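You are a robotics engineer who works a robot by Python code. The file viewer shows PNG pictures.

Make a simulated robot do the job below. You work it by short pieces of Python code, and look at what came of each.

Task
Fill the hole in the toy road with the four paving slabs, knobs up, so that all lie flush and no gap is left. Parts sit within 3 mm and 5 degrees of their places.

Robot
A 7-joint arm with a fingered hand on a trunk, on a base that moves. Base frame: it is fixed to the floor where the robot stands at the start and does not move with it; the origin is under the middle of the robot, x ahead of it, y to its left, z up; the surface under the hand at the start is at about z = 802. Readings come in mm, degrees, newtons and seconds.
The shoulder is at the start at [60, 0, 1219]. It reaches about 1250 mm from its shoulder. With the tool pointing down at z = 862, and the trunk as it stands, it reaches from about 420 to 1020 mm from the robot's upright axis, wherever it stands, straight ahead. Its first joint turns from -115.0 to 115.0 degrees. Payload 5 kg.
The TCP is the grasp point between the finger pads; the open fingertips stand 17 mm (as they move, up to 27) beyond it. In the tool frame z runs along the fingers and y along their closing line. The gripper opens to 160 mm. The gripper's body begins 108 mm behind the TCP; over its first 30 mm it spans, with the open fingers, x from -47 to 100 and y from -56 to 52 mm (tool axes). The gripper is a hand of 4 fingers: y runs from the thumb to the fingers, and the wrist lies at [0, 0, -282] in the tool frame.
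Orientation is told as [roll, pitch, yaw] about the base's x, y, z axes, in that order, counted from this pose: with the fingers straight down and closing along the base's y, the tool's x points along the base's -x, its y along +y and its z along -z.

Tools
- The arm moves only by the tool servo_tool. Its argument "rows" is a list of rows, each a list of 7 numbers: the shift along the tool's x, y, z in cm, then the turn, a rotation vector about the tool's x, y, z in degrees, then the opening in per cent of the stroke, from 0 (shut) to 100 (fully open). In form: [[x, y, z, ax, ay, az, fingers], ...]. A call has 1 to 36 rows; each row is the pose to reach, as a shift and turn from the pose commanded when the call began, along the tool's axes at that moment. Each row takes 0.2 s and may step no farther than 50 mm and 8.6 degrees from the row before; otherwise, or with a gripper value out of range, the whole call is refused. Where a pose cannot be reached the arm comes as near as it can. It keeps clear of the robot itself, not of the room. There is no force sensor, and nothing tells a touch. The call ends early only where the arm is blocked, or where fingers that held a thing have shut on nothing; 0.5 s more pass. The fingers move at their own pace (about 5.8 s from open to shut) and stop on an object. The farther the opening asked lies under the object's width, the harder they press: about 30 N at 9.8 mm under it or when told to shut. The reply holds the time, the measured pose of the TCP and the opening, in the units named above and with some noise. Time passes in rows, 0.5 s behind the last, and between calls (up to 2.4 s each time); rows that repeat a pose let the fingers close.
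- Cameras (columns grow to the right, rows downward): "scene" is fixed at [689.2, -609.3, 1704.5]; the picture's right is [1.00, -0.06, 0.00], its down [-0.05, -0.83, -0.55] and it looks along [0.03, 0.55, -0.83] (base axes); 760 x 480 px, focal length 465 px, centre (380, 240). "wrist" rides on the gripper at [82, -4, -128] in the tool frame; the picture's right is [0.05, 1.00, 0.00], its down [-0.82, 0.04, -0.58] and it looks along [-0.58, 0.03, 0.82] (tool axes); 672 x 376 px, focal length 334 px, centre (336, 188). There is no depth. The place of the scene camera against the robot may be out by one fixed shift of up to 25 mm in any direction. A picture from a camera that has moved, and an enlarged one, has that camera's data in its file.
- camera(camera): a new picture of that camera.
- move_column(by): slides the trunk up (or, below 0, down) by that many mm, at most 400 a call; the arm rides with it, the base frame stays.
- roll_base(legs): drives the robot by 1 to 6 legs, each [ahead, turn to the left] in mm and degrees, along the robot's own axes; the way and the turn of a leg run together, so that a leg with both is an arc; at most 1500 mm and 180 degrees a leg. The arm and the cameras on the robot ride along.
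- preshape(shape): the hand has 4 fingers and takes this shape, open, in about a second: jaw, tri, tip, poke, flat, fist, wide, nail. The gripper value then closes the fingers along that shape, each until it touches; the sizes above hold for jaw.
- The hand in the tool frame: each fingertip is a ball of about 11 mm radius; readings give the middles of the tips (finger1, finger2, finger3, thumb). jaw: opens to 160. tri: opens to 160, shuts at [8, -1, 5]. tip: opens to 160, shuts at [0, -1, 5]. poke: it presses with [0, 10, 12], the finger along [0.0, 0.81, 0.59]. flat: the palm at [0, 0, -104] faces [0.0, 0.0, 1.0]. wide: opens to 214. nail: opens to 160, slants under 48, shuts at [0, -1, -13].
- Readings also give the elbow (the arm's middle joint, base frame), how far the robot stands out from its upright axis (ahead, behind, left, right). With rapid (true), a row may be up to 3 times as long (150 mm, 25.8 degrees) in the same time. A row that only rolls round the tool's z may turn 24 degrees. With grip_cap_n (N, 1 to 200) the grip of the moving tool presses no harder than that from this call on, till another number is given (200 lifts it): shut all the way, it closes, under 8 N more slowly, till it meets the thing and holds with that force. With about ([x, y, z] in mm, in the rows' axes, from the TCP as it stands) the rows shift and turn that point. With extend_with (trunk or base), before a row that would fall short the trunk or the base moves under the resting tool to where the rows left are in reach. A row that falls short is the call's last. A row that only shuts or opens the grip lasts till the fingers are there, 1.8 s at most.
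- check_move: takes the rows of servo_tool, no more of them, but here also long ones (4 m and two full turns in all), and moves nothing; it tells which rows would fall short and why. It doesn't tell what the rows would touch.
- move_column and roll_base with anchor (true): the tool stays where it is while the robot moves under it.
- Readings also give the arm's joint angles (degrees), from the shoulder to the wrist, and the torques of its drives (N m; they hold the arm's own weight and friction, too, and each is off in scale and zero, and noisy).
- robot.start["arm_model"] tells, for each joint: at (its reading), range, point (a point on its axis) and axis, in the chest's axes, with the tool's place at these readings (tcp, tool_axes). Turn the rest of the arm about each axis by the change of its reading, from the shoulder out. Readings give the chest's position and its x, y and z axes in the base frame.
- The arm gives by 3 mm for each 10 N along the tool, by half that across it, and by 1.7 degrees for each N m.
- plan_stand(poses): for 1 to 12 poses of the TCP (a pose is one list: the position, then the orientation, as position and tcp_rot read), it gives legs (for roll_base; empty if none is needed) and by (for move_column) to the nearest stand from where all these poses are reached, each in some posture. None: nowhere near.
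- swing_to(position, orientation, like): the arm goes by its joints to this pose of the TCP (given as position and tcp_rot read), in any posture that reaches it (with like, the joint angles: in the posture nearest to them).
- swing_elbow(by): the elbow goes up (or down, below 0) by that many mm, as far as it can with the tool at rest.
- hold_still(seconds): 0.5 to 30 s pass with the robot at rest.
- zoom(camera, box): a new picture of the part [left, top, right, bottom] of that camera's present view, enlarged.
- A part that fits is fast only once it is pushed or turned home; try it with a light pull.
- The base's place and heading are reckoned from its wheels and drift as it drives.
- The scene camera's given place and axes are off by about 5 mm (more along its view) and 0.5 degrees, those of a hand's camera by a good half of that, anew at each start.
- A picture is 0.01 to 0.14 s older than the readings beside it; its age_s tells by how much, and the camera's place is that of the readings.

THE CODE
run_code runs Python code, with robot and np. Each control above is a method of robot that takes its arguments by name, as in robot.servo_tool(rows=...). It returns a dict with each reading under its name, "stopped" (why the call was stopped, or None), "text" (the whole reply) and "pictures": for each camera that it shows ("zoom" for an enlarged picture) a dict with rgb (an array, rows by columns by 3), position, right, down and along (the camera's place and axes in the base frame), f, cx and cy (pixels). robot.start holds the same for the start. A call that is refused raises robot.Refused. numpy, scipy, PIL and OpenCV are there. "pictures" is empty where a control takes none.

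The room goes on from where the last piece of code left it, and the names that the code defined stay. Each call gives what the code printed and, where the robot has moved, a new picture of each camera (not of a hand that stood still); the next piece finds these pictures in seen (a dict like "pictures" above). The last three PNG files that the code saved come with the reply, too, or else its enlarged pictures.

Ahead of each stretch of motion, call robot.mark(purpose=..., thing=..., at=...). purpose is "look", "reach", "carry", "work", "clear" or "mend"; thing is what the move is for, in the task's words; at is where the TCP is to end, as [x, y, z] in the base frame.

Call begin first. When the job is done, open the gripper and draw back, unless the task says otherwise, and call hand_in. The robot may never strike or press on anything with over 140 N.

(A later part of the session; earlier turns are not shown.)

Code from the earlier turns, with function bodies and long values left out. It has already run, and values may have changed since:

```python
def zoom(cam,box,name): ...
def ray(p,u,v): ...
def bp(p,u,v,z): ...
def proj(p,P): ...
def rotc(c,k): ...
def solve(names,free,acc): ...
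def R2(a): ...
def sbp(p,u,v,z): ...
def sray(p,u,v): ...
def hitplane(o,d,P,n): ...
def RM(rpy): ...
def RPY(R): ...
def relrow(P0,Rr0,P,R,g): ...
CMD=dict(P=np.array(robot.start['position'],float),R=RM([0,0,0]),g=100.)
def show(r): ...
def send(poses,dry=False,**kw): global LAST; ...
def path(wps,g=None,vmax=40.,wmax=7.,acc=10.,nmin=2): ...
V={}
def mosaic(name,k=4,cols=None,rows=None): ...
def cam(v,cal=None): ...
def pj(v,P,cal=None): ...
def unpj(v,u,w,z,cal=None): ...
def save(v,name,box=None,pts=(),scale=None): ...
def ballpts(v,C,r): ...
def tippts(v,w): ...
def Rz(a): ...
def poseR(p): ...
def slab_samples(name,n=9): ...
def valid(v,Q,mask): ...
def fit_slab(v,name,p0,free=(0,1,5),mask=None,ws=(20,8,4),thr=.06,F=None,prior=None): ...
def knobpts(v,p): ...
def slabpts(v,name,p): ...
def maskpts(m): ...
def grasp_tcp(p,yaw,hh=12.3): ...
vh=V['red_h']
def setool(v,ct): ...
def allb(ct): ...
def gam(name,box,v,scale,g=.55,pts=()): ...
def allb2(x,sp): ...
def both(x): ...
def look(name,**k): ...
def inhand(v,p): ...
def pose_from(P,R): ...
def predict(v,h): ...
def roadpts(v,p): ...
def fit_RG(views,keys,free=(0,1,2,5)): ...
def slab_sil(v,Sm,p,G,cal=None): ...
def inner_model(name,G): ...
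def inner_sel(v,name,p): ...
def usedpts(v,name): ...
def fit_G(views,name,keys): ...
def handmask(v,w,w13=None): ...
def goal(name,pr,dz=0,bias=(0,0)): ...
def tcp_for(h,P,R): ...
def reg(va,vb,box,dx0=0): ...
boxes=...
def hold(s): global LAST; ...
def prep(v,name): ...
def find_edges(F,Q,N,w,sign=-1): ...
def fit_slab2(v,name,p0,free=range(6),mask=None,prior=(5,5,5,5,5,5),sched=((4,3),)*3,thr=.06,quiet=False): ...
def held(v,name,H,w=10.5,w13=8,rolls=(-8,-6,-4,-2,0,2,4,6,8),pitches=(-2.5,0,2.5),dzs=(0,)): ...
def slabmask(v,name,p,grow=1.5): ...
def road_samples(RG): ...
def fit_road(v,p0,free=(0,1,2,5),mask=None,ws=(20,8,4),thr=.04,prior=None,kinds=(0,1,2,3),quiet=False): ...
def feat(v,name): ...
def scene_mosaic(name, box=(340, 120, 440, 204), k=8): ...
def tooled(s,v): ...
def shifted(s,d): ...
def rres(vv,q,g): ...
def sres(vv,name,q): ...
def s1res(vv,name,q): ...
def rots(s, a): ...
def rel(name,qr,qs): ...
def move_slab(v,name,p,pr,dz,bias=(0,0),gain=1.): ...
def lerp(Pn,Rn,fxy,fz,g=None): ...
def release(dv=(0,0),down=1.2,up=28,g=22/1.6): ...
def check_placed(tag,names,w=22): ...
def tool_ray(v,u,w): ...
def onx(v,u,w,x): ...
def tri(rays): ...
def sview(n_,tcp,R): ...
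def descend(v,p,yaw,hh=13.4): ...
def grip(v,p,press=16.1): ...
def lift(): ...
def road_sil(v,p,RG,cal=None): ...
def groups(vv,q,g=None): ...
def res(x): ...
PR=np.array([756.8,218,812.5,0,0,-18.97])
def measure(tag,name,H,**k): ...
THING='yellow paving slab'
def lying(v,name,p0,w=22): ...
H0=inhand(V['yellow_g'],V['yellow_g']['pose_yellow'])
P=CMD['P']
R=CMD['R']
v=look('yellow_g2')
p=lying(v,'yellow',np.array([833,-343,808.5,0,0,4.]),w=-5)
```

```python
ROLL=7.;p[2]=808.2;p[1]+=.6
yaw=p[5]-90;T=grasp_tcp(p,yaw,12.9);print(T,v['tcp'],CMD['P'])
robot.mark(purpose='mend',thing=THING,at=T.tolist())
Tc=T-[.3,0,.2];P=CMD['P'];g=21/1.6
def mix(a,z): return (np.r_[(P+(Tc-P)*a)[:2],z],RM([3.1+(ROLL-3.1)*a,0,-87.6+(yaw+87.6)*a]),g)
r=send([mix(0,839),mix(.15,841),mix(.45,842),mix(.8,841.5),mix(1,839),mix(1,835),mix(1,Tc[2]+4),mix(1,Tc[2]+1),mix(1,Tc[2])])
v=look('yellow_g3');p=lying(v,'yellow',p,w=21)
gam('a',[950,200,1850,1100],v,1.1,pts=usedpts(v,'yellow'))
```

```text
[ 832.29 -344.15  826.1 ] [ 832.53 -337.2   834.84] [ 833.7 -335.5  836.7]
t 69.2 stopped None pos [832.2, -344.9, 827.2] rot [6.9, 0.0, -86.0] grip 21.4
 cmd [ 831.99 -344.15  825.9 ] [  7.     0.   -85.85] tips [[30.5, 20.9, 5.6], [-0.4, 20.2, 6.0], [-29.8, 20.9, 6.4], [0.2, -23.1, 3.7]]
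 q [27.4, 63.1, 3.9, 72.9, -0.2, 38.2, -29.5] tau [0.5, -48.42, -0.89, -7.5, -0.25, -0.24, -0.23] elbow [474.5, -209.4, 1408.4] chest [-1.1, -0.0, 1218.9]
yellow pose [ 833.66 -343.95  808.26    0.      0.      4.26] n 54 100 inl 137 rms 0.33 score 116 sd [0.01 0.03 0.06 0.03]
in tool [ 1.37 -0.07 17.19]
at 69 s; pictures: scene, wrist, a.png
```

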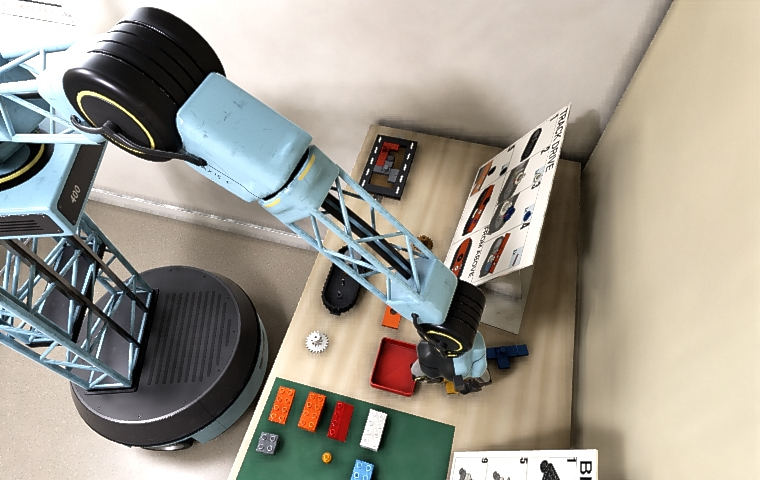

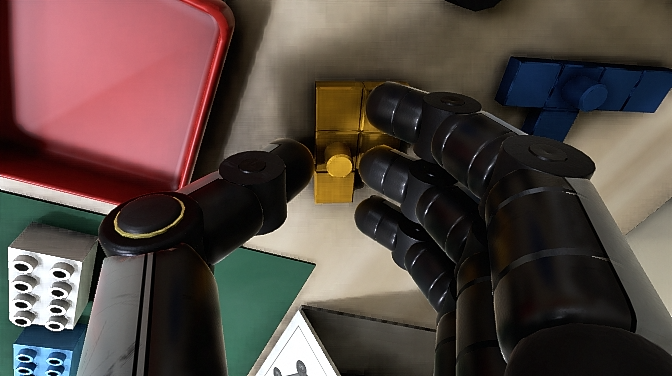

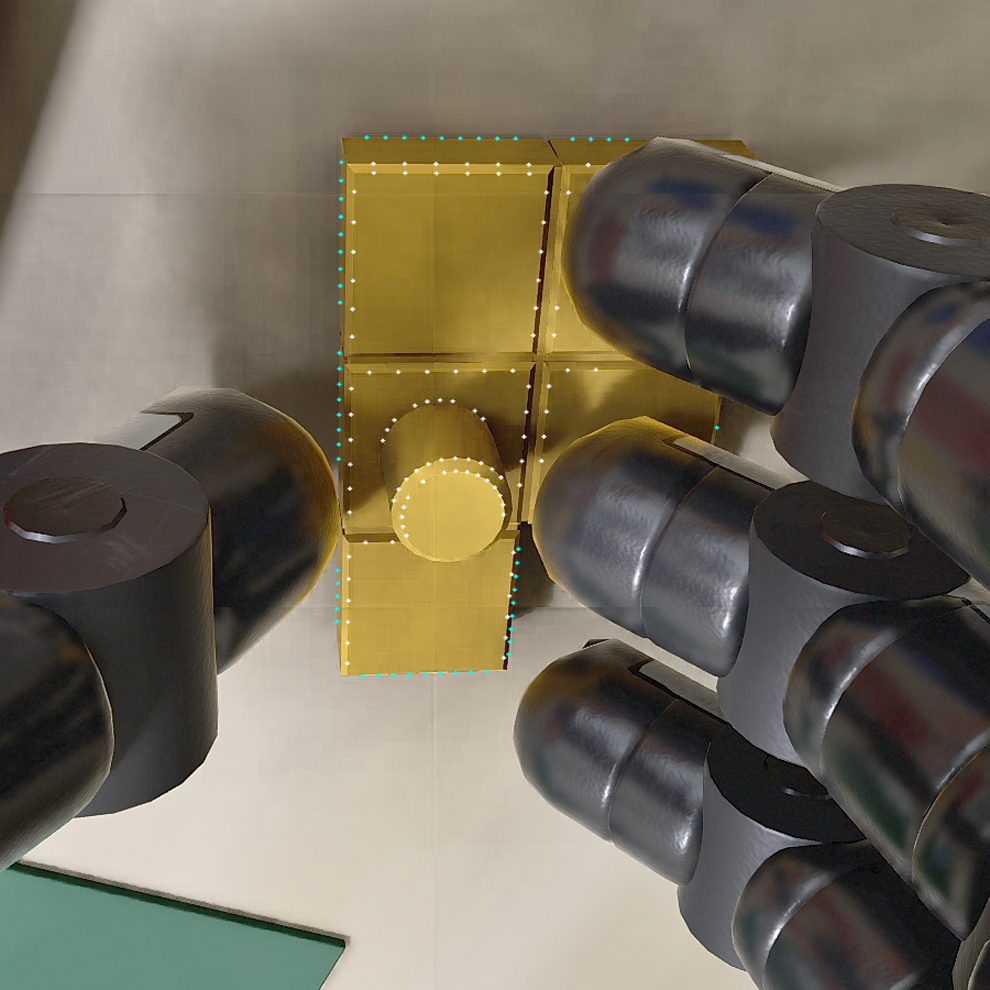

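```python
for n_,dx in (('yellow_h',-4),('yellow_g',-4),('yellow_g3',-14),('grey_h',-9),('grey_g',-9),('red_g2',-9),('grey_c',-52),('grey_l2',-52),('yellow_l',-45)):
    print(n_,' '.join('%s %s'%(k,reg(vh,V[n_],b,-dx if k=='thdip' else dx)) for k,b in boxes.items()))
```

```text
yellow_h f1dip [-5.98 -0.92  0.8 ] f2dip [-3.57 -1.26  0.82] f3dip [-5.61 -1.23  0.8 ] f1seam [-4.94 -0.22  0.73] f2seam [-2.94 -1.84  0.64] f3seam [-4.85  0.14  0.53] thdip [13.95  1.1   0.87]
yellow_g f1dip [-6.17 -0.88  0.79] f2dip [-5.2  -1.    0.81] f3dip [-5.81 -1.08  0.88] f1seam [-4.96 -0.25  0.75] f2seam [-4.77 -0.77  0.65] f3seam [-4.83  0.12  0.55] thdip [14.01  1.09  0.83]
yellow_g3 f1dip [-18.99  -2.06   0.81] f2dip [-16.3  -1.9   0.8] f3dip [-10.06  -0.97   0.81] f1seam [-17.9   -1.21   0.75] f2seam [-14.81  -0.95   0.67] f3seam [-9.12 -1.22  0.54] thdip [11.99  0.82  0.85]
grey_h f1dip [-12.23  -0.96   0.84] f2dip [-8.07 -0.73  0.77] f3dip [-11.    -1.95   0.79] f1seam [-11.12  -0.49   0.65] f2seam [-6.92  0.67  0.57] f3seam [-9.06 -1.72  0.53] thdip [9.04 0.36 0.84]
grey_g f1dip [-12.2   -0.98   0.83] f2dip [-7.59 -0.4   0.75] f3dip [-11.11  -1.88   0.81] f1seam [-11.14  -0.29   0.66] f2seam [-7.24  0.86  0.57] f3seam [-8.99 -1.7   0.53] thdip [9.07 0.39 0.82]
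red_g2 f1dip [-11.35  -0.09   0.85] f2dip [-8.98 -1.96  0.81] f3dip [-6.67 -1.17  0.93] f1seam [-11.85   1.45   0.88] f2seam [-7.31 -2.88  0.82] f3seam [-5.77 -0.64  0.87] thdip [13.79 -1.18  0.91]
grey_c f1dip [-62.82  -5.09   0.75] f2dip [-41.15  -2.87   0.74] f3dip [-62.26  -3.85   0.62] f1seam [-58.93  -2.6    0.63] f2seam [-39.89   8.06   0.56] f3seam [-58.55   1.25   0.57] thdip [66.2   3.24  0.52]
grey_l2 f1dip [-62.53   3.03   0.23] f2dip [-45.99  -5.01   0.68] f3dip [-69.48   1.2    0.28] f1seam [-40.99 -15.35   0.13] f2seam [-43.87   4.09   0.56] f3seam [-66.92  -5.36   0.27] thdip [54.99 -0.13  0.21]
yellow_l f1dip [-48.09  -2.96   0.65] f2dip [-41.17  -2.66   0.8 ] f3dip [-38.04  -1.97   0.87] f1seam [-45.34  -0.34   0.65] f2seam [-39.01   1.19   0.6 ] f3seam [-37.02   7.92   0.51] thdip [60.89  4.22  0.59]
at 69 s; pictures: none, as the robot has not moved
```

```python
def grip(v,p,down=.7,y0=-1.2,wait=6):
    t=inhand(v,p)[0];d=v['R']@np.array([t[0]-.1,t[1]-y0,0]);d[2]=0
    P=CMD['P']+d;R=CMD['R'];Pd=P-[0,0,down]
    return send([(P,R,15/1.6),(P-[0,0,down*.5],R,15/1.6),(Pd,R,15/1.6)]+[(Pd,R,0)]*wait,grip_cap_n=5)
H=inhand(v,p);r=grip(v,p)
v=look('yellow_c');p,H=held(v,'yellow',(np.array([.2,-.8,17.]),H[1]),w=10,w13=6,rolls=(-2,0,2),pitches=(0,),dzs=(-.7,0,.7))
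gam('a',[1050,250,1850,1050],v,1.3,pts=usedpts(v,'yellow'))
```

```text
t 71.1 stopped None pos [832.1, -342.8, 825.0] rot [7.2, 0.2, -85.7] grip 16.1
 cmd [ 833.03 -342.8   825.2 ] [  7.     0.   -85.85] tips [[29.9, 16.1, 5.3], [-0.5, 16.3, 4.9], [-29.6, 16.8, 4.7], [-0.1, -18.2, 3.4]]
 q [27.7, 63.1, 4.4, 73.0, -0.2, 37.8, -30.1] tau [-0.35, -46.34, -0.51, -6.08, -0.29, -0.03, -0.18] elbow [474.0, -212.2, 1405.2] chest [-1.2, -0.0, 1218.9]
scores [54, 49, 48, 48, 48, 47, 47, 46]
yellow pose [ 833.22 -344.26  808.55   -0.06    0.16    4.58] n 31 54 inl 75 rms 0.25 score 68 sd [0.02 0.04 0.07 0.06 0.11 0.04]
in hand [ 0.47 -1.58 16.32] [90.37 -0.42 -0.25]
at 71 s; pictures: scene, wrist, a.png
```

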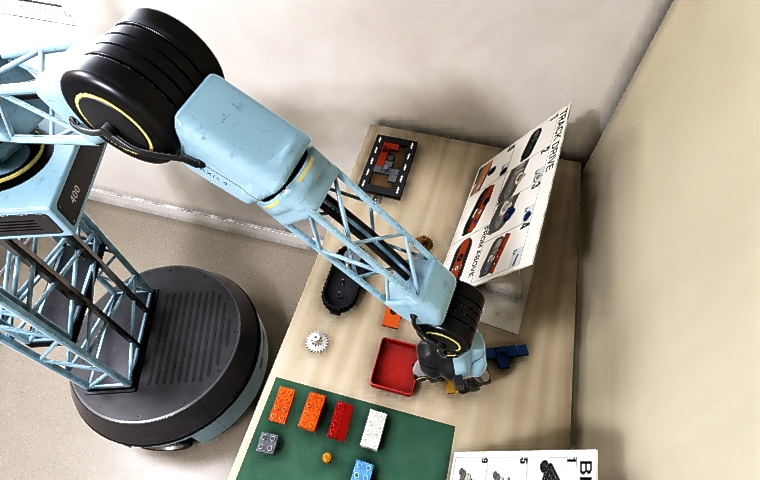

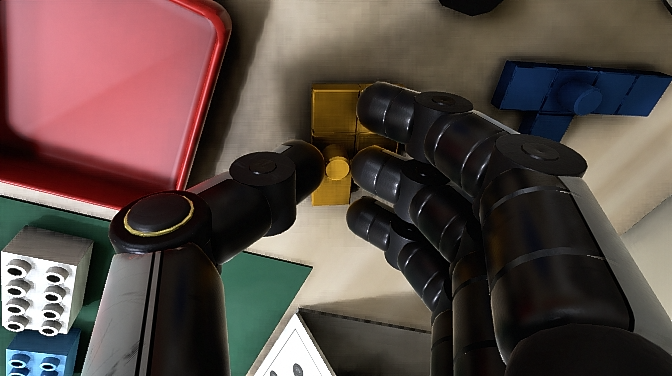

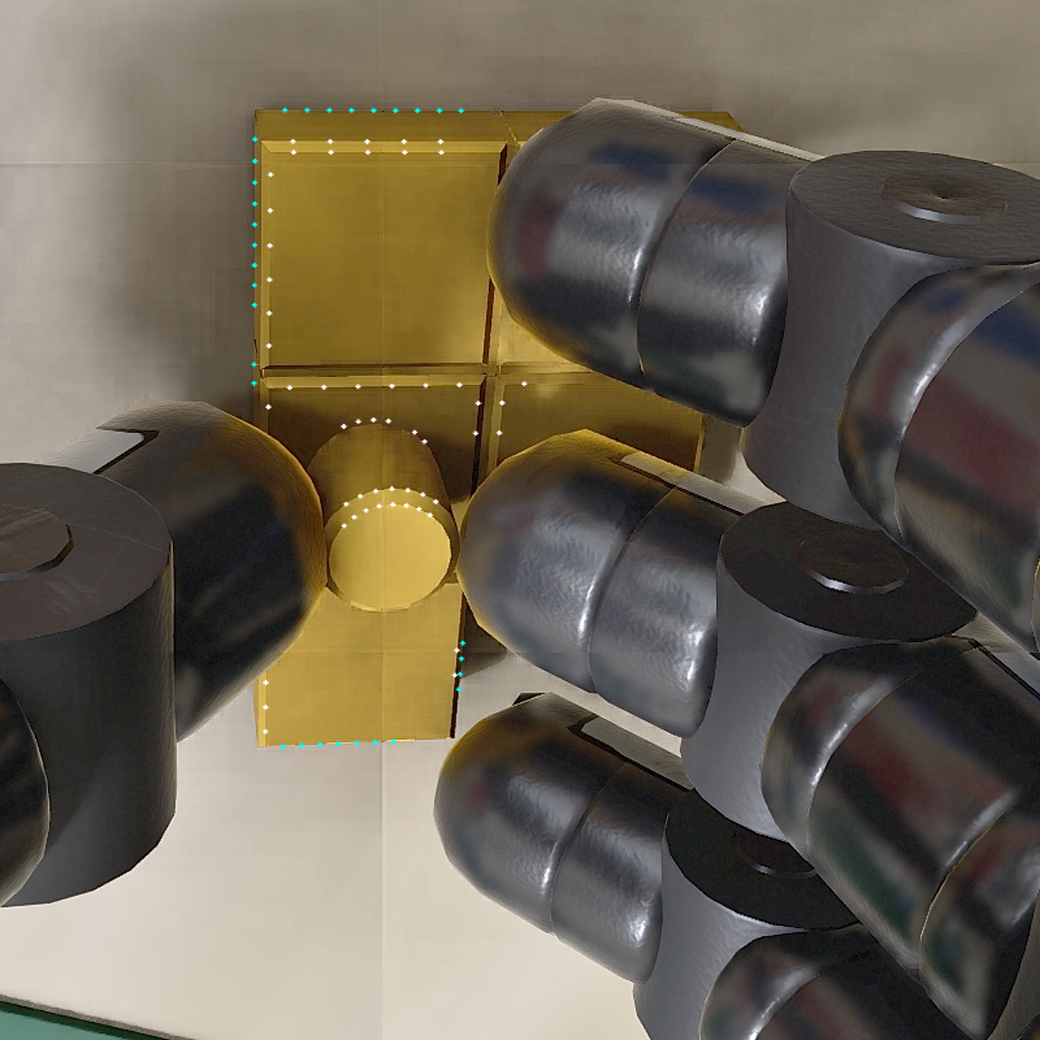

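```python
robot.mark(purpose='carry',thing=THING,at=(goal('yellow',PR)[0]+[0,0,20]).tolist())
P=CMD['P'];R=CMD['R']
r=send([(P+[0,0,z],R,0) for z in (.4,.7,.9,1.1,1.3,1.45,1.6,1.75,1.9,2.0)])
v=look('yellow_c2');p,H=held(v,'yellow',H,w=10,w13=6,rolls=(-3,0,3),pitches=(-2,0,2),dzs=(0,.7))
gam('a',[1050,250,1850,1050],v,1.3,pts=usedpts(v,'yellow'))
```

```text
t 73.4 stopped None pos [832.0, -342.5, 825.3] rot [7.1, 0.1, -85.6] grip 15.5
 cmd [ 833.03 -342.8   827.2 ] [  7.     0.   -85.85] tips [[29.9, 16.1, 6.0], [0.5, 17.2, 5.5], [-29.8, 16.1, 5.0], [-0.1, -18.2, 3.4]]
 q [27.6, 63.1, 4.3, 73.1, -0.2, 37.8, -30.0] tau [0.0, -48.56, -0.95, -7.49, -0.34, -0.06, -0.15] elbow [473.2, -213.3, 1407.0] chest [-1.0, -0.0, 1218.9]
scores [71, 70, 70, 70, 68, 68, 68, 68]
yellow pose [ 834.09 -343.91  808.58    0.02    0.05    5.82] n 31 56 inl 79 rms 0.35 score 68 sd [0.02 0.04 0.08 0.07 0.09 0.04]
in hand [ 0.44 -0.58 16.67] [91.57 -0.17 -0.1 ]
at 73 s; pictures: scene, wrist, a.png
```

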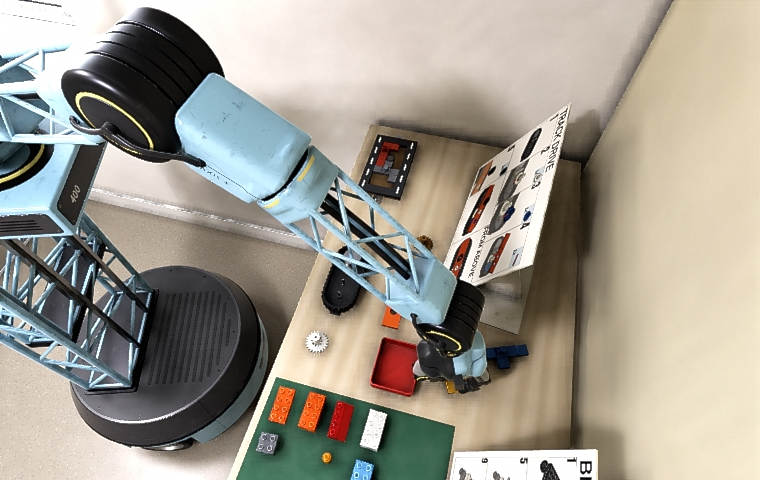

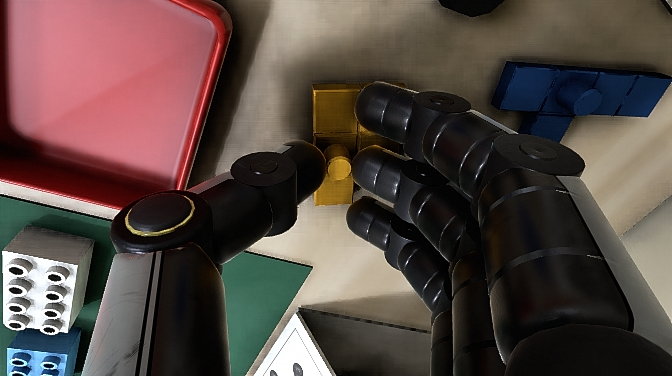

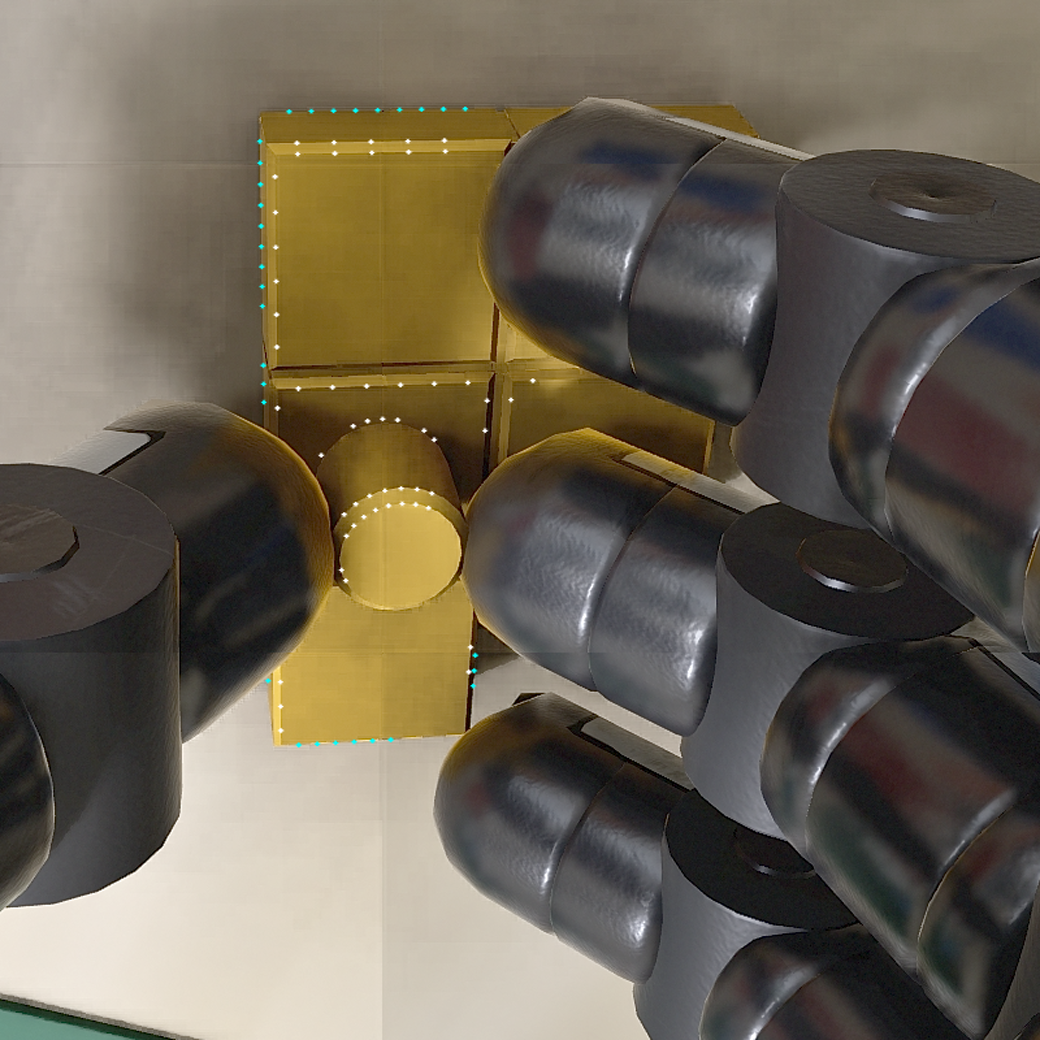

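```python
P=CMD['P'];R=CMD['R']
r=send([(P+[0,0,z],R,0) for z in (.1,.3,.5,.7,1.0,1.4,1.9,2.5,3.2,4)],grip_cap_n=6.5)
v=look('yellow_c3');p,H=held(v,'yellow',H,w=10,w13=6,rolls=(-3,0,3),pitches=(-3,0,3),dzs=(0,.7))
gam('a',[1050,250,1850,1050],v,1.3,pts=usedpts(v,'yellow'))
```

```text
t 75.9 stopped None pos [833.9, -343.7, 828.4] rot [6.9, 0.1, -85.7] grip 11.7
 cmd [ 833.03 -342.8   831.2 ] [  7.     0.   -85.85] tips [[29.9, 15.1, 5.9], [-0.7, 16.1, 5.8], [-30.2, 16.0, 5.6], [0.5, -17.5, 3.7]]
 q [27.5, 62.8, 4.1, 73.0, -0.3, 38.3, -29.9] tau [0.07, -51.57, -0.41, -8.96, -0.17, -0.23, -0.16] elbow [472.6, -210.6, 1406.3] chest [-0.8, -0.2, 1218.9]
scores [53, 42, 42, 42, 41, 41, 39, 36]
yellow pose [ 835.28 -344.46  810.75   -3.35   -0.65    5.92] n 30 56 inl 80 rms 0.31 score 72 sd [0.02 0.04 0.07 0.06 0.09 0.04]
in hand [-0.07 -0.69 17.97] [91.64  0.47 -3.35]
at 76 s; pictures: scene, wrist, a.png
```

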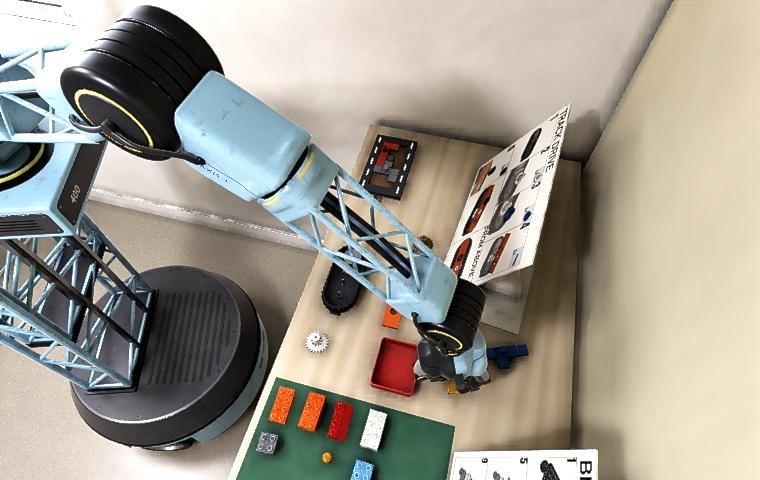

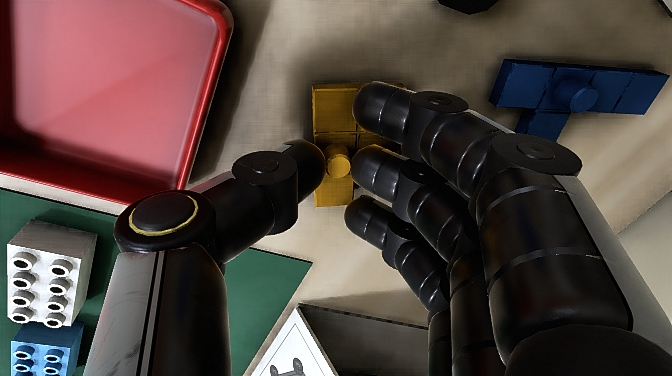

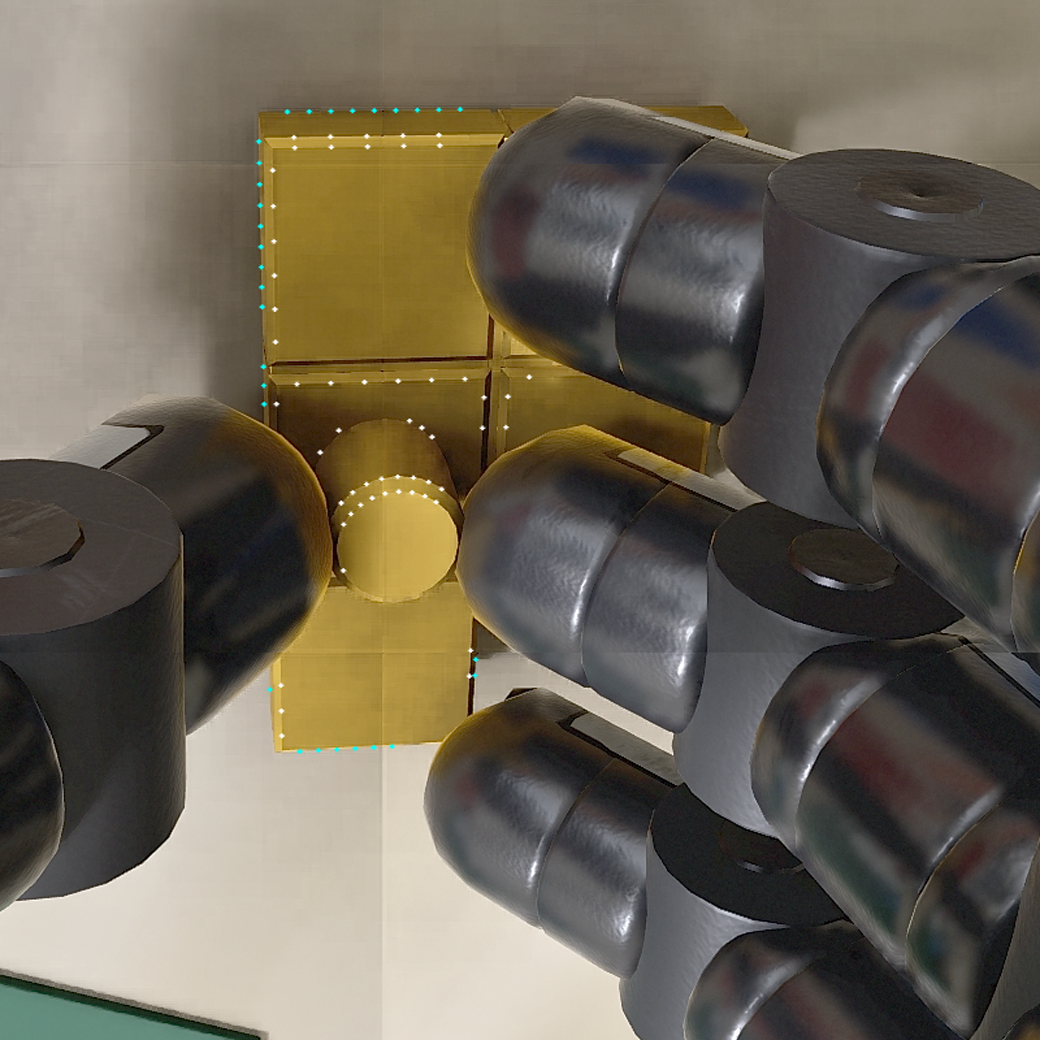

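```python
P=CMD['P'];R=CMD['R']
r=send([(P+[0,0,z],R,0) for z in (.05,.1,.2,.4,.8,1.6,3,5.5,9,12,14)])
v=look('yellow_l2');p,H=held(v,'yellow',H,w=10,w13=4,rolls=(-3,0,3),pitches=(-6,-3,0,3,6),dzs=(0,.7))
gam('a',[1050,250,1850,1050],v,1.3,pts=usedpts(v,'yellow'))
```

```text
t 78.6 stopped None pos [833.0, -342.9, 842.2] rot [6.9, 0.1, -85.7] grip 11.1
 cmd [ 833.03 -342.8   845.2 ] [  7.     0.   -85.85] tips [[29.6, 13.2, 5.7], [-0.7, 16.1, 5.8], [-30.3, 14.5, 5.6], [0.5, -17.5, 3.7]]
 q [27.5, 61.7, 4.2, 73.4, -0.3, 39.0, -29.8] tau [-0.12, -51.64, -0.4, -9.26, -0.15, -0.26, -0.17] elbow [471.3, -208.8, 1418.6] chest [-0.8, -0.2, 1218.9]
scores [74, 74, 74, 73, 73, 73, 72, 72]
yellow pose [ 833.51 -344.48  823.52   -3.76    0.      6.03] n 31 54 inl 79 rms 0.21 score 73 sd [0.02 0.04 0.07 0.06 0.09 0.04]
in hand [-0.11 -0.64 17.85] [91.76 -0.25 -3.76]
at 79 s; pictures: scene, wrist, a.png
```

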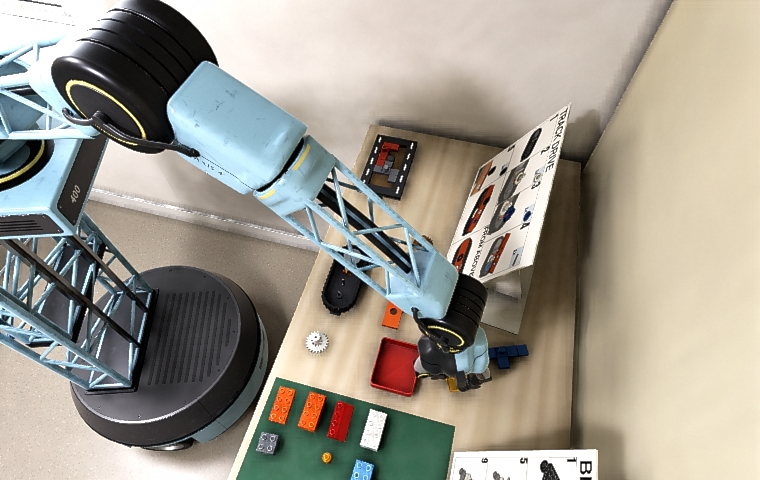

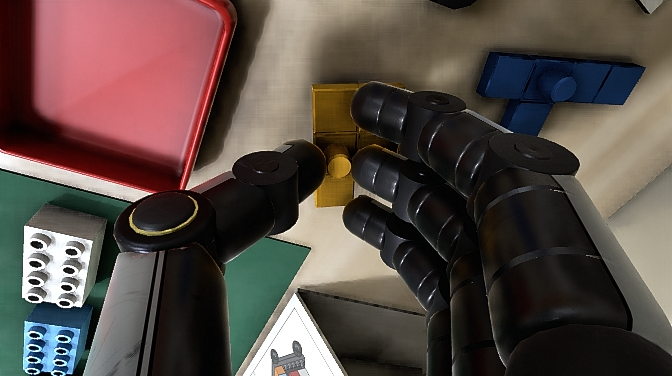

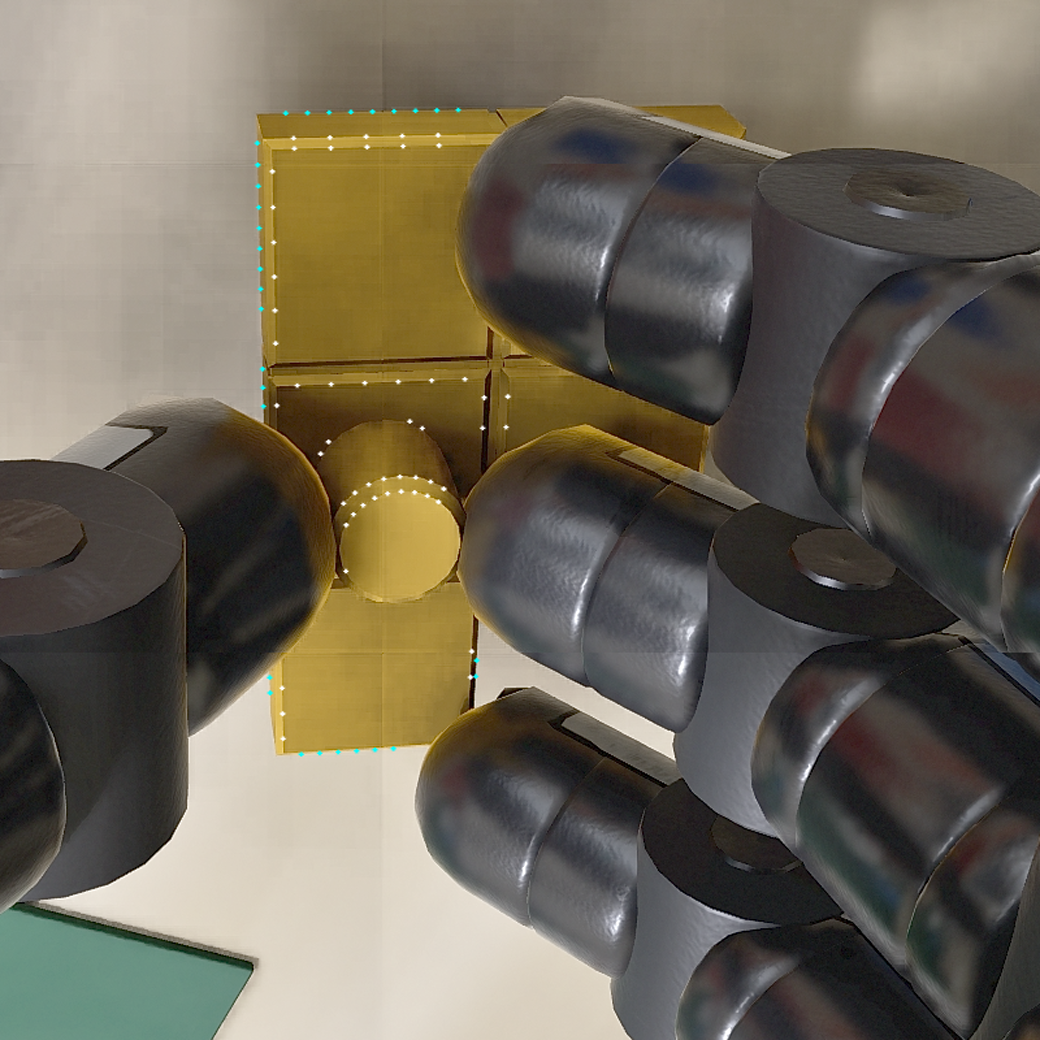

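```python
PR=np.array([757.3,218.8,812.6,0,0,-19.])
T,Rt=tcp_for(H,*goal('yellow',PR,17.5));e=RPY(Rt);print(T,e)
T=T-[0,.3,-1.2]
robot.mark(purpose='carry',thing=THING,at=(T-[0,0,16]).tolist())
P=CMD['P']
ps=path([[P[0]-10,P[1]+8,872,ROLL,e[1]*.3,-84],[785,-285,886,ROLL,e[1]*.7,-74],[737,-160,888,e[0],e[1],-52],[731,40,884,e[0],e[1],e[2]-3],[T[0]-2,T[1]-22,864,*e],[*T,*e]],vmax=34,acc=5)
print(len(ps));r=send(ps)
v,p,H,pr=measure('yellow_p1','yellow',H,w=10.5,w13=0,rolls=(-2,0,2))
gam('a',[500,0,2300,1200],v,.7,pts=usedpts(v,'yellow')+roadpts(v,pr))
```

```text
[736.23 154.51 847.86] [  7.25   3.76 -20.75]
23
t 83.7 stopped None pos [736.3, 155.1, 847.3] rot [7.1, 3.7, -20.6] grip 9.3
 cmd [736.23 154.21 849.06] [  7.25   3.76 -20.75] tips [[30.4, 13.2, 5.3], [-0.7, 16.1, 5.8], [-29.6, 13.7, 5.9], [0.2, -17.2, 4.2]]
 q [4.8, 53.1, 19.9, 97.9, -14.9, 31.4, -49.0] tau [0.22, -44.08, 4.51, -5.32, -0.11, -0.11, -0.19] elbow [480.6, -20.6, 1487.7] chest [1.3, 1.5, 1218.8]
scores [71, 71, 70, 70, 70, 70, 70, 62]
yellow pose [736.45 156.48 828.78  -0.46  -0.64  71.28] n 29 55 inl 78 rms 0.28 score 70 sd [0.03 0.01 0.08 0.08 0.07 0.04]
in hand [-0.23 -0.66 18.1 ] [91.95 -0.45 -4.43]
road pose [757.97 217.92 812.97   0.03   0.16 -18.89] n 132 inl 132 rms 0.10
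underside offset (u,v,over road top) [-0.38  0.87  6.78] turn [-0.21 -0.91  0.16]
at 84 s; pictures: scene, wrist, a.png
```

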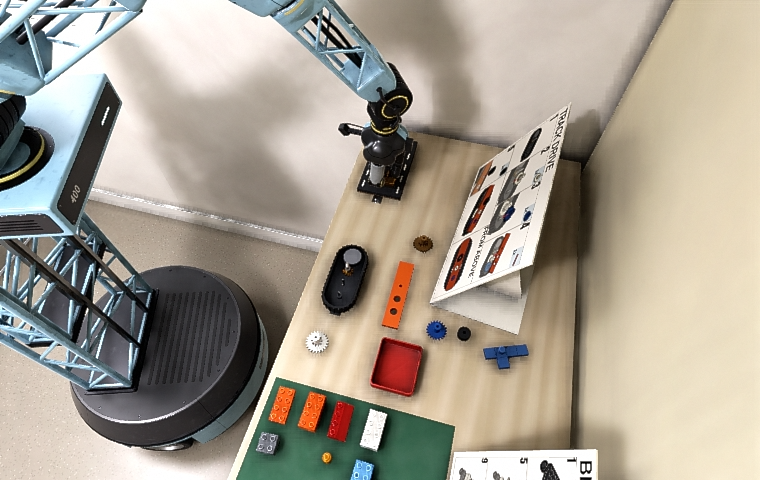

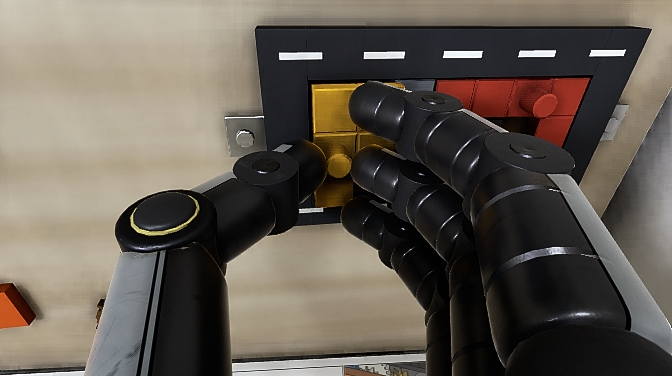

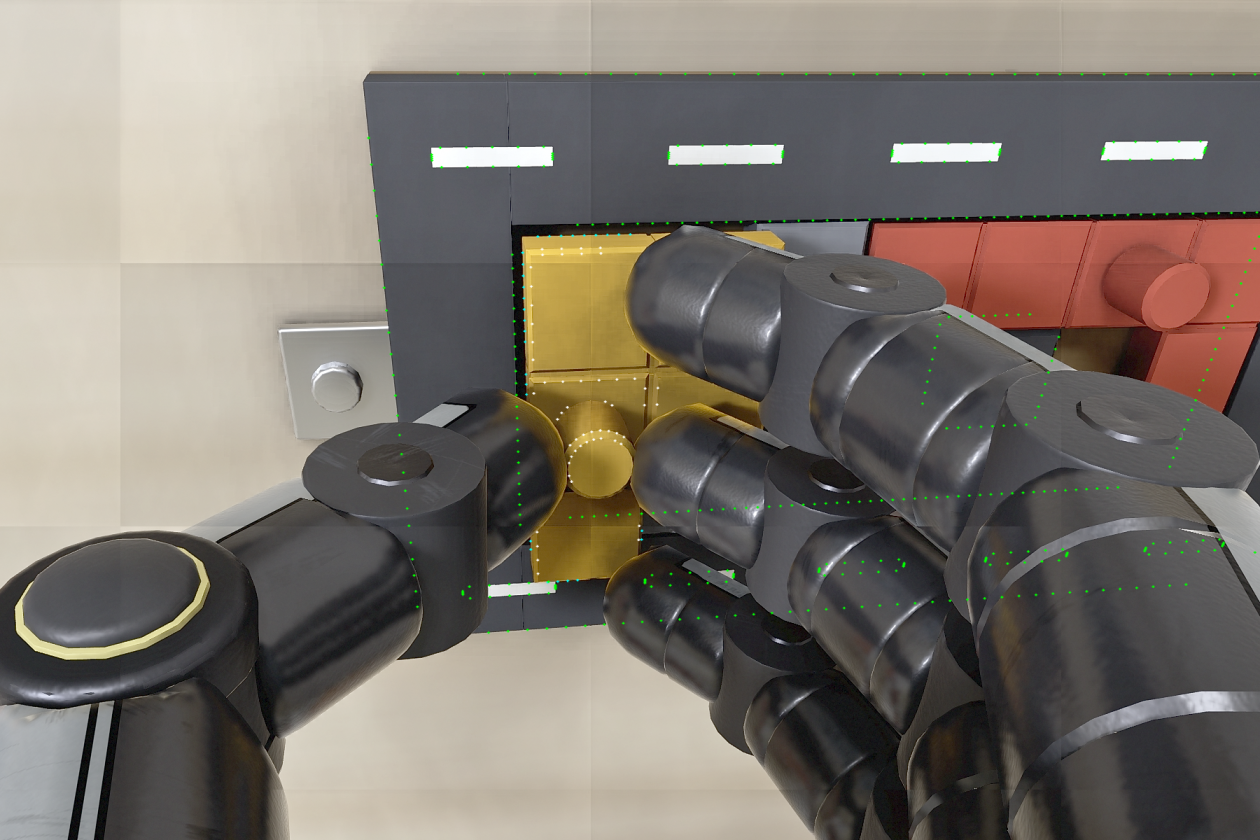

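```python
Pn,Rn=move_slab(v,'yellow',p,pr,10.8,(0,-.1))
r=send(lerp(Pn,Rn,[.5,.9,1,1,1],[.2,.55,.85,.97,1]))
v,p,H,pr=measure('yellow_p2','yellow',H,w=10.5,w13=0,rolls=(-1.5,0,1.5),pitches=(-1,0,1))
gam('a',[900,200,1900,1000],v,1.1,g=.45,pts=usedpts(v,'yellow'))
```

```text
t 85.1 stopped None pos [737.0, 153.2, 841.3] rot [7.2, 4.7, -21.1] grip 9.3
 cmd [736.63 152.94 844.06] [  7.43   4.68 -20.9 ] tips [[30.4, 13.2, 5.3], [-0.7, 16.1, 5.8], [-29.6, 13.7, 5.9], [0.2, -17.2, 4.2]]
 q [5.4, 54.1, 20.3, 97.1, -14.5, 32.2, -49.3] tau [-0.57, -44.63, 4.25, -5.44, -0.08, -0.16, -0.17] elbow [488.5, -24.8, 1481.5] chest [1.2, 1.5, 1218.8]
scores [70, 70, 70, 70, 69, 69, 69, 69]
yellow pose [736.12 156.22 821.77  -0.05   0.25  70.67] n 28 58 inl 76 rms 0.26 score 69 sd [0.03 0.01 0.08 0.08 0.07 0.04]
in hand [-0.26 -0.67 18.11] [91.89 -0.45 -4.5 ]
road pose [757.49 219.21 811.26  -0.     0.16 -19.  ] n 140 inl 139 rms 0.10
underside offset (u,v,over road top) [ 0.27 -0.54  1.44] turn [-0.07  0.07 -0.33]
at 85 s; pictures: scene, wrist, a.png
```

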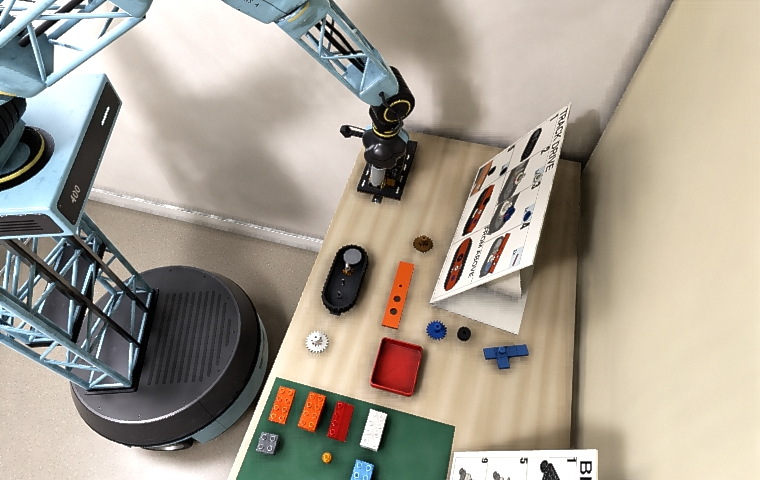

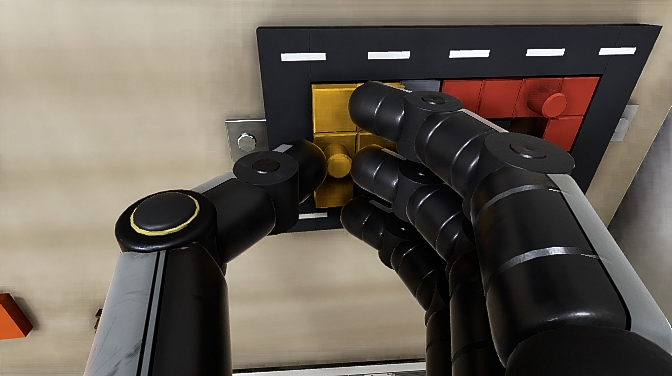

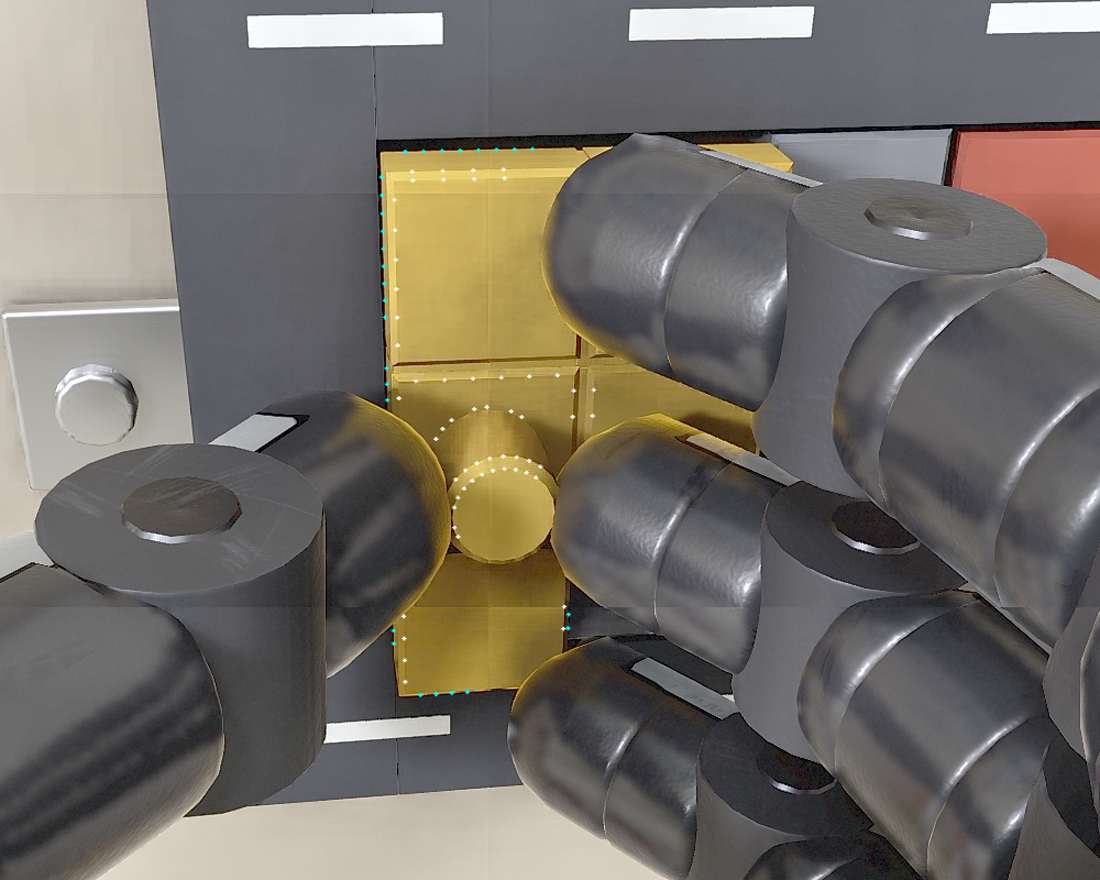

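```python
Pn,Rn=move_slab(v,'yellow',p,pr,7.0,(0,-.05))
r=send(lerp(Pn,Rn,[.6,.7,.7,.7],[.05,.3,.7,1]))
v,p,H,pr=measure('yellow_p3','yellow',H,w=10.5,w13=0,rolls=(-3,-1.5,0,1.5,3),pitches=(-3,-1.5,0,1.5,3))
gam('a',[900,200,1900,1000],v,1.1,g=.45,pts=usedpts(v,'yellow'));zoom('scene',[347,160,417,205],'sp');
```

```text
t 86.2 stopped None pos [736.3, 154.0, 838.1] rot [7.3, 4.7, -20.7] grip 9.3
 cmd [736.53 153.31 840.61] [  7.48   4.63 -20.67] tips [[30.4, 13.2, 5.3], [-0.7, 16.1, 5.8], [-29.6, 13.7, 5.9], [0.2, -17.2, 4.2]]
 q [5.4, 54.4, 20.3, 96.9, -14.7, 32.2, -49.6] tau [-0.71, -43.94, 4.32, -5.72, -0.09, -0.14, -0.1] elbow [491.5, -24.4, 1476.9] chest [1.0, 1.5, 1218.8]
scores [55, 53, 52, 49, 48, 46, 45, 45]
yellow pose [737.3  155.24 820.06   1.15  -0.18  71.29] n 26 54 inl 68 rms 0.45 score 52 sd [0.04 0.02 0.1  0.1  0.07 0.06]
in hand [-0.22 -0.31 18.05] [91.96  0.94 -4.53]
road pose [758.08 217.84 812.52  -0.07   0.23 -18.96] n 140 inl 140 rms 0.17
underside offset (u,v,over road top) [ 0.66  0.23 -1.62] turn [1.29 0.01 0.25]
sp (480, 760, 3) {'position': array([ 689.2, -609.3, 1704.5]), 'right': array([ 1.  , -0.06,  0.  ]), 'down': array([-0.05, -0.83, -0.55]), 'along': array([ 0.03,  0.55, -0.83]), 'f': 4957.0, 'cx': 358.7, 'cy': 853.3, 'age_s': 0.121}
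at 86 s; pictures: scene, wrist, a.png, sp.png
```

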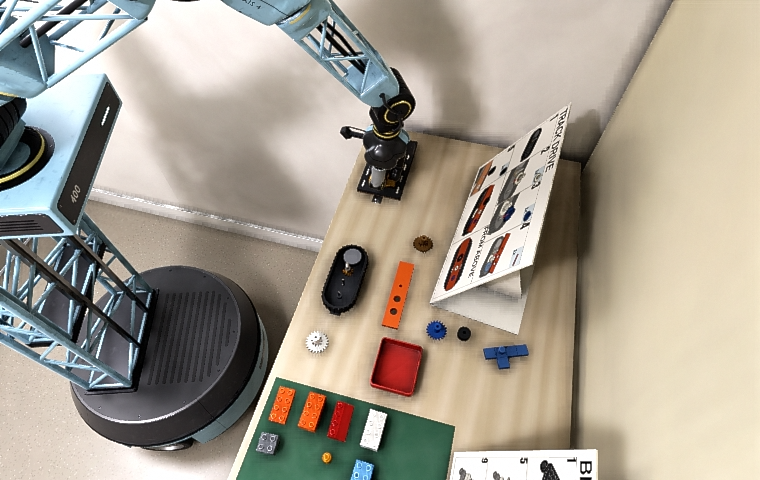

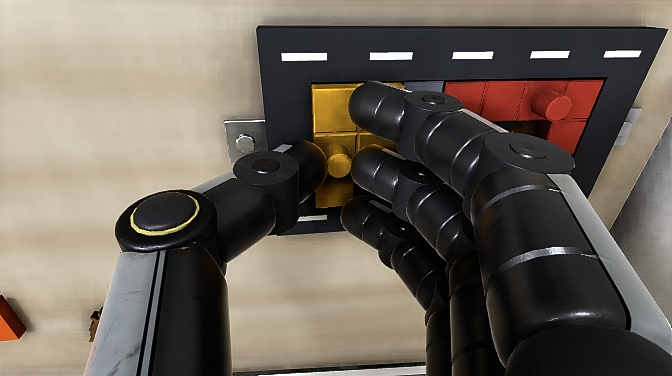

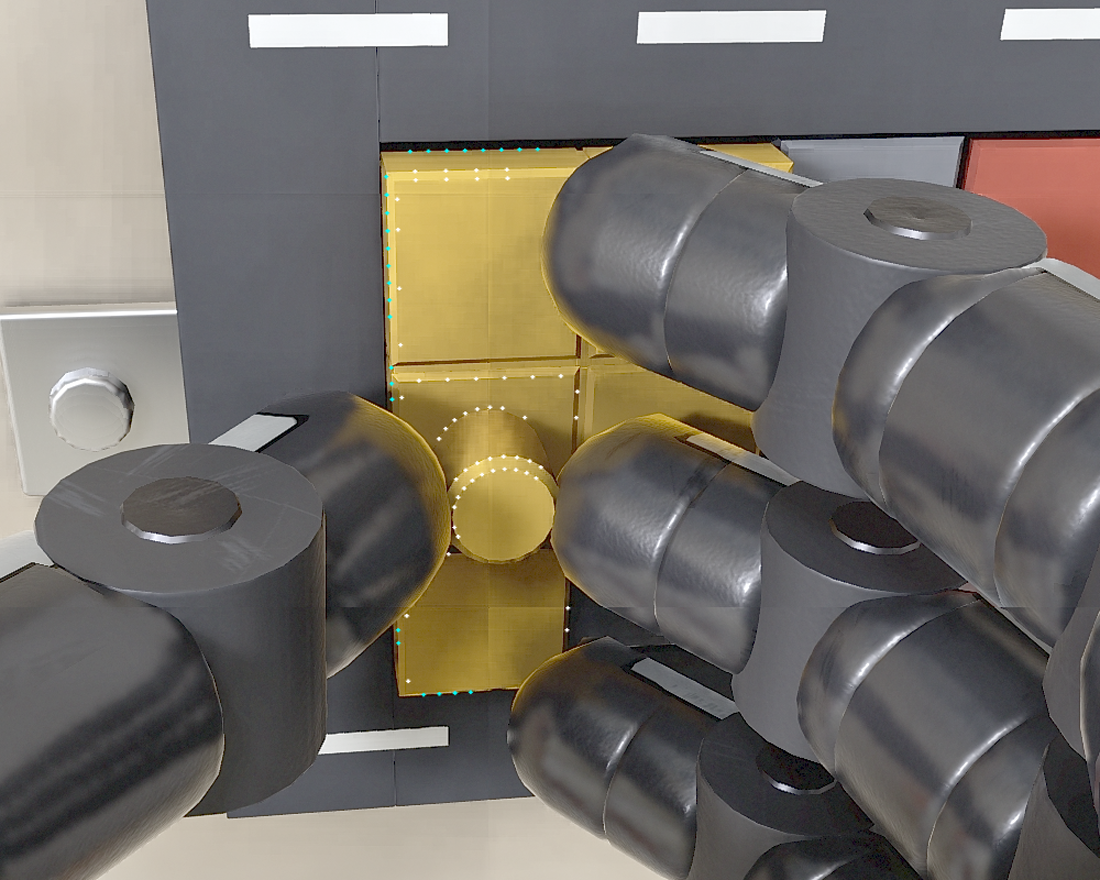

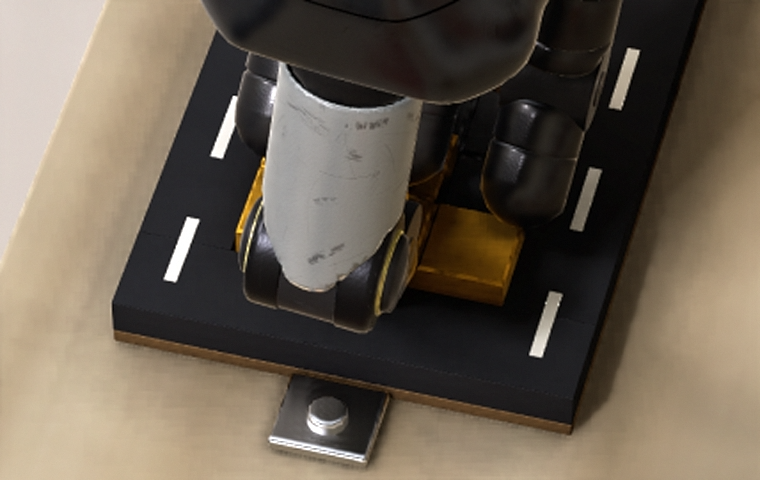

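```python
H=inhand(V['yellow_p2'],V['yellow_p2']['pose_yellow']);p=predict(v,H);rel('yellow',pr,p)
Pn,Rn=move_slab(v,'yellow',p,pr,2.8,(0.1,-.05))
r=send(lerp(Pn,Rn,[.6,.8,.8,.8],[.12,.45,.82,1]))
v,p,H2,pr=measure('yellow_p4','yellow',H,w=10.5,w13=0,rolls=(-3,-1.5,0,1.5,3),pitches=(-3,-1.5,0,1.5,3));rel('yellow',pr,predict(v,H))
gam('a',[900,200,1900,1000],v,1.1,g=.45,pts=usedpts(v,'yellow'));zoom('scene',[347,160,417,205],'sp');
```

```text
underside offset (u,v,over road top) [ 0.67 -0.33 -1.73] turn [-0.1   0.09  0.18]
t 87.5 stopped None pos [735.9, 154.8, 834.7] rot [7.0, 4.8, -20.6] grip 8.8
 cmd [736.11 153.64 836.15] [  7.56   4.56 -20.8 ] tips [[29.8, 11.9, 6.2], [0.5, 15.6, 6.9], [-30.8, 13.2, 6.0], [0.0, -15.9, 3.7]]
 q [5.1, 54.6, 20.1, 96.8, -14.8, 32.0, -49.5] tau [-0.94, -42.16, 4.2, -4.69, -0.08, -0.37, -0.15] elbow [490.7, -23.8, 1477.1] chest [0.9, 1.4, 1218.8]
scores [33, 33, 32, 32, 31, 31, 31, 30]
yellow pose [737.32 155.31 816.8    3.86   1.23  70.98] n 26 36 inl 48 rms 0.66 score 32 sd [0.07 0.03 0.17 0.18 0.12 0.06]
in hand [-1.44 -0.54 18.12] [91.74  3.06 -2.2 ]
road pose [757.42 218.64 812.79  -0.04   0.23 -18.97] n 140 inl 139 rms 0.11
underside offset (u,v,over road top) [ 1.22  0.1  -5.08] turn [ 3.36  2.22 -0.04]
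underside offset (u,v,over road top) [ 0.38 -0.56 -5.02] turn [-0.22  0.02  0.16]
sp (480, 760, 3) {'position': array([ 689.2, -609.3, 1704.5]), 'right': array([ 1.  , -0.06,  0.  ]), 'down': array([-0.05, -0.83, -0.55]), 'along': array([ 0.03,  0.55, -0.83]), 'f': 4957.0, 'cx': 358.7, 'cy': 853.3, 'age_s': 0.118}
at 88 s; pictures: scene, wrist, a.png, sp.png
```

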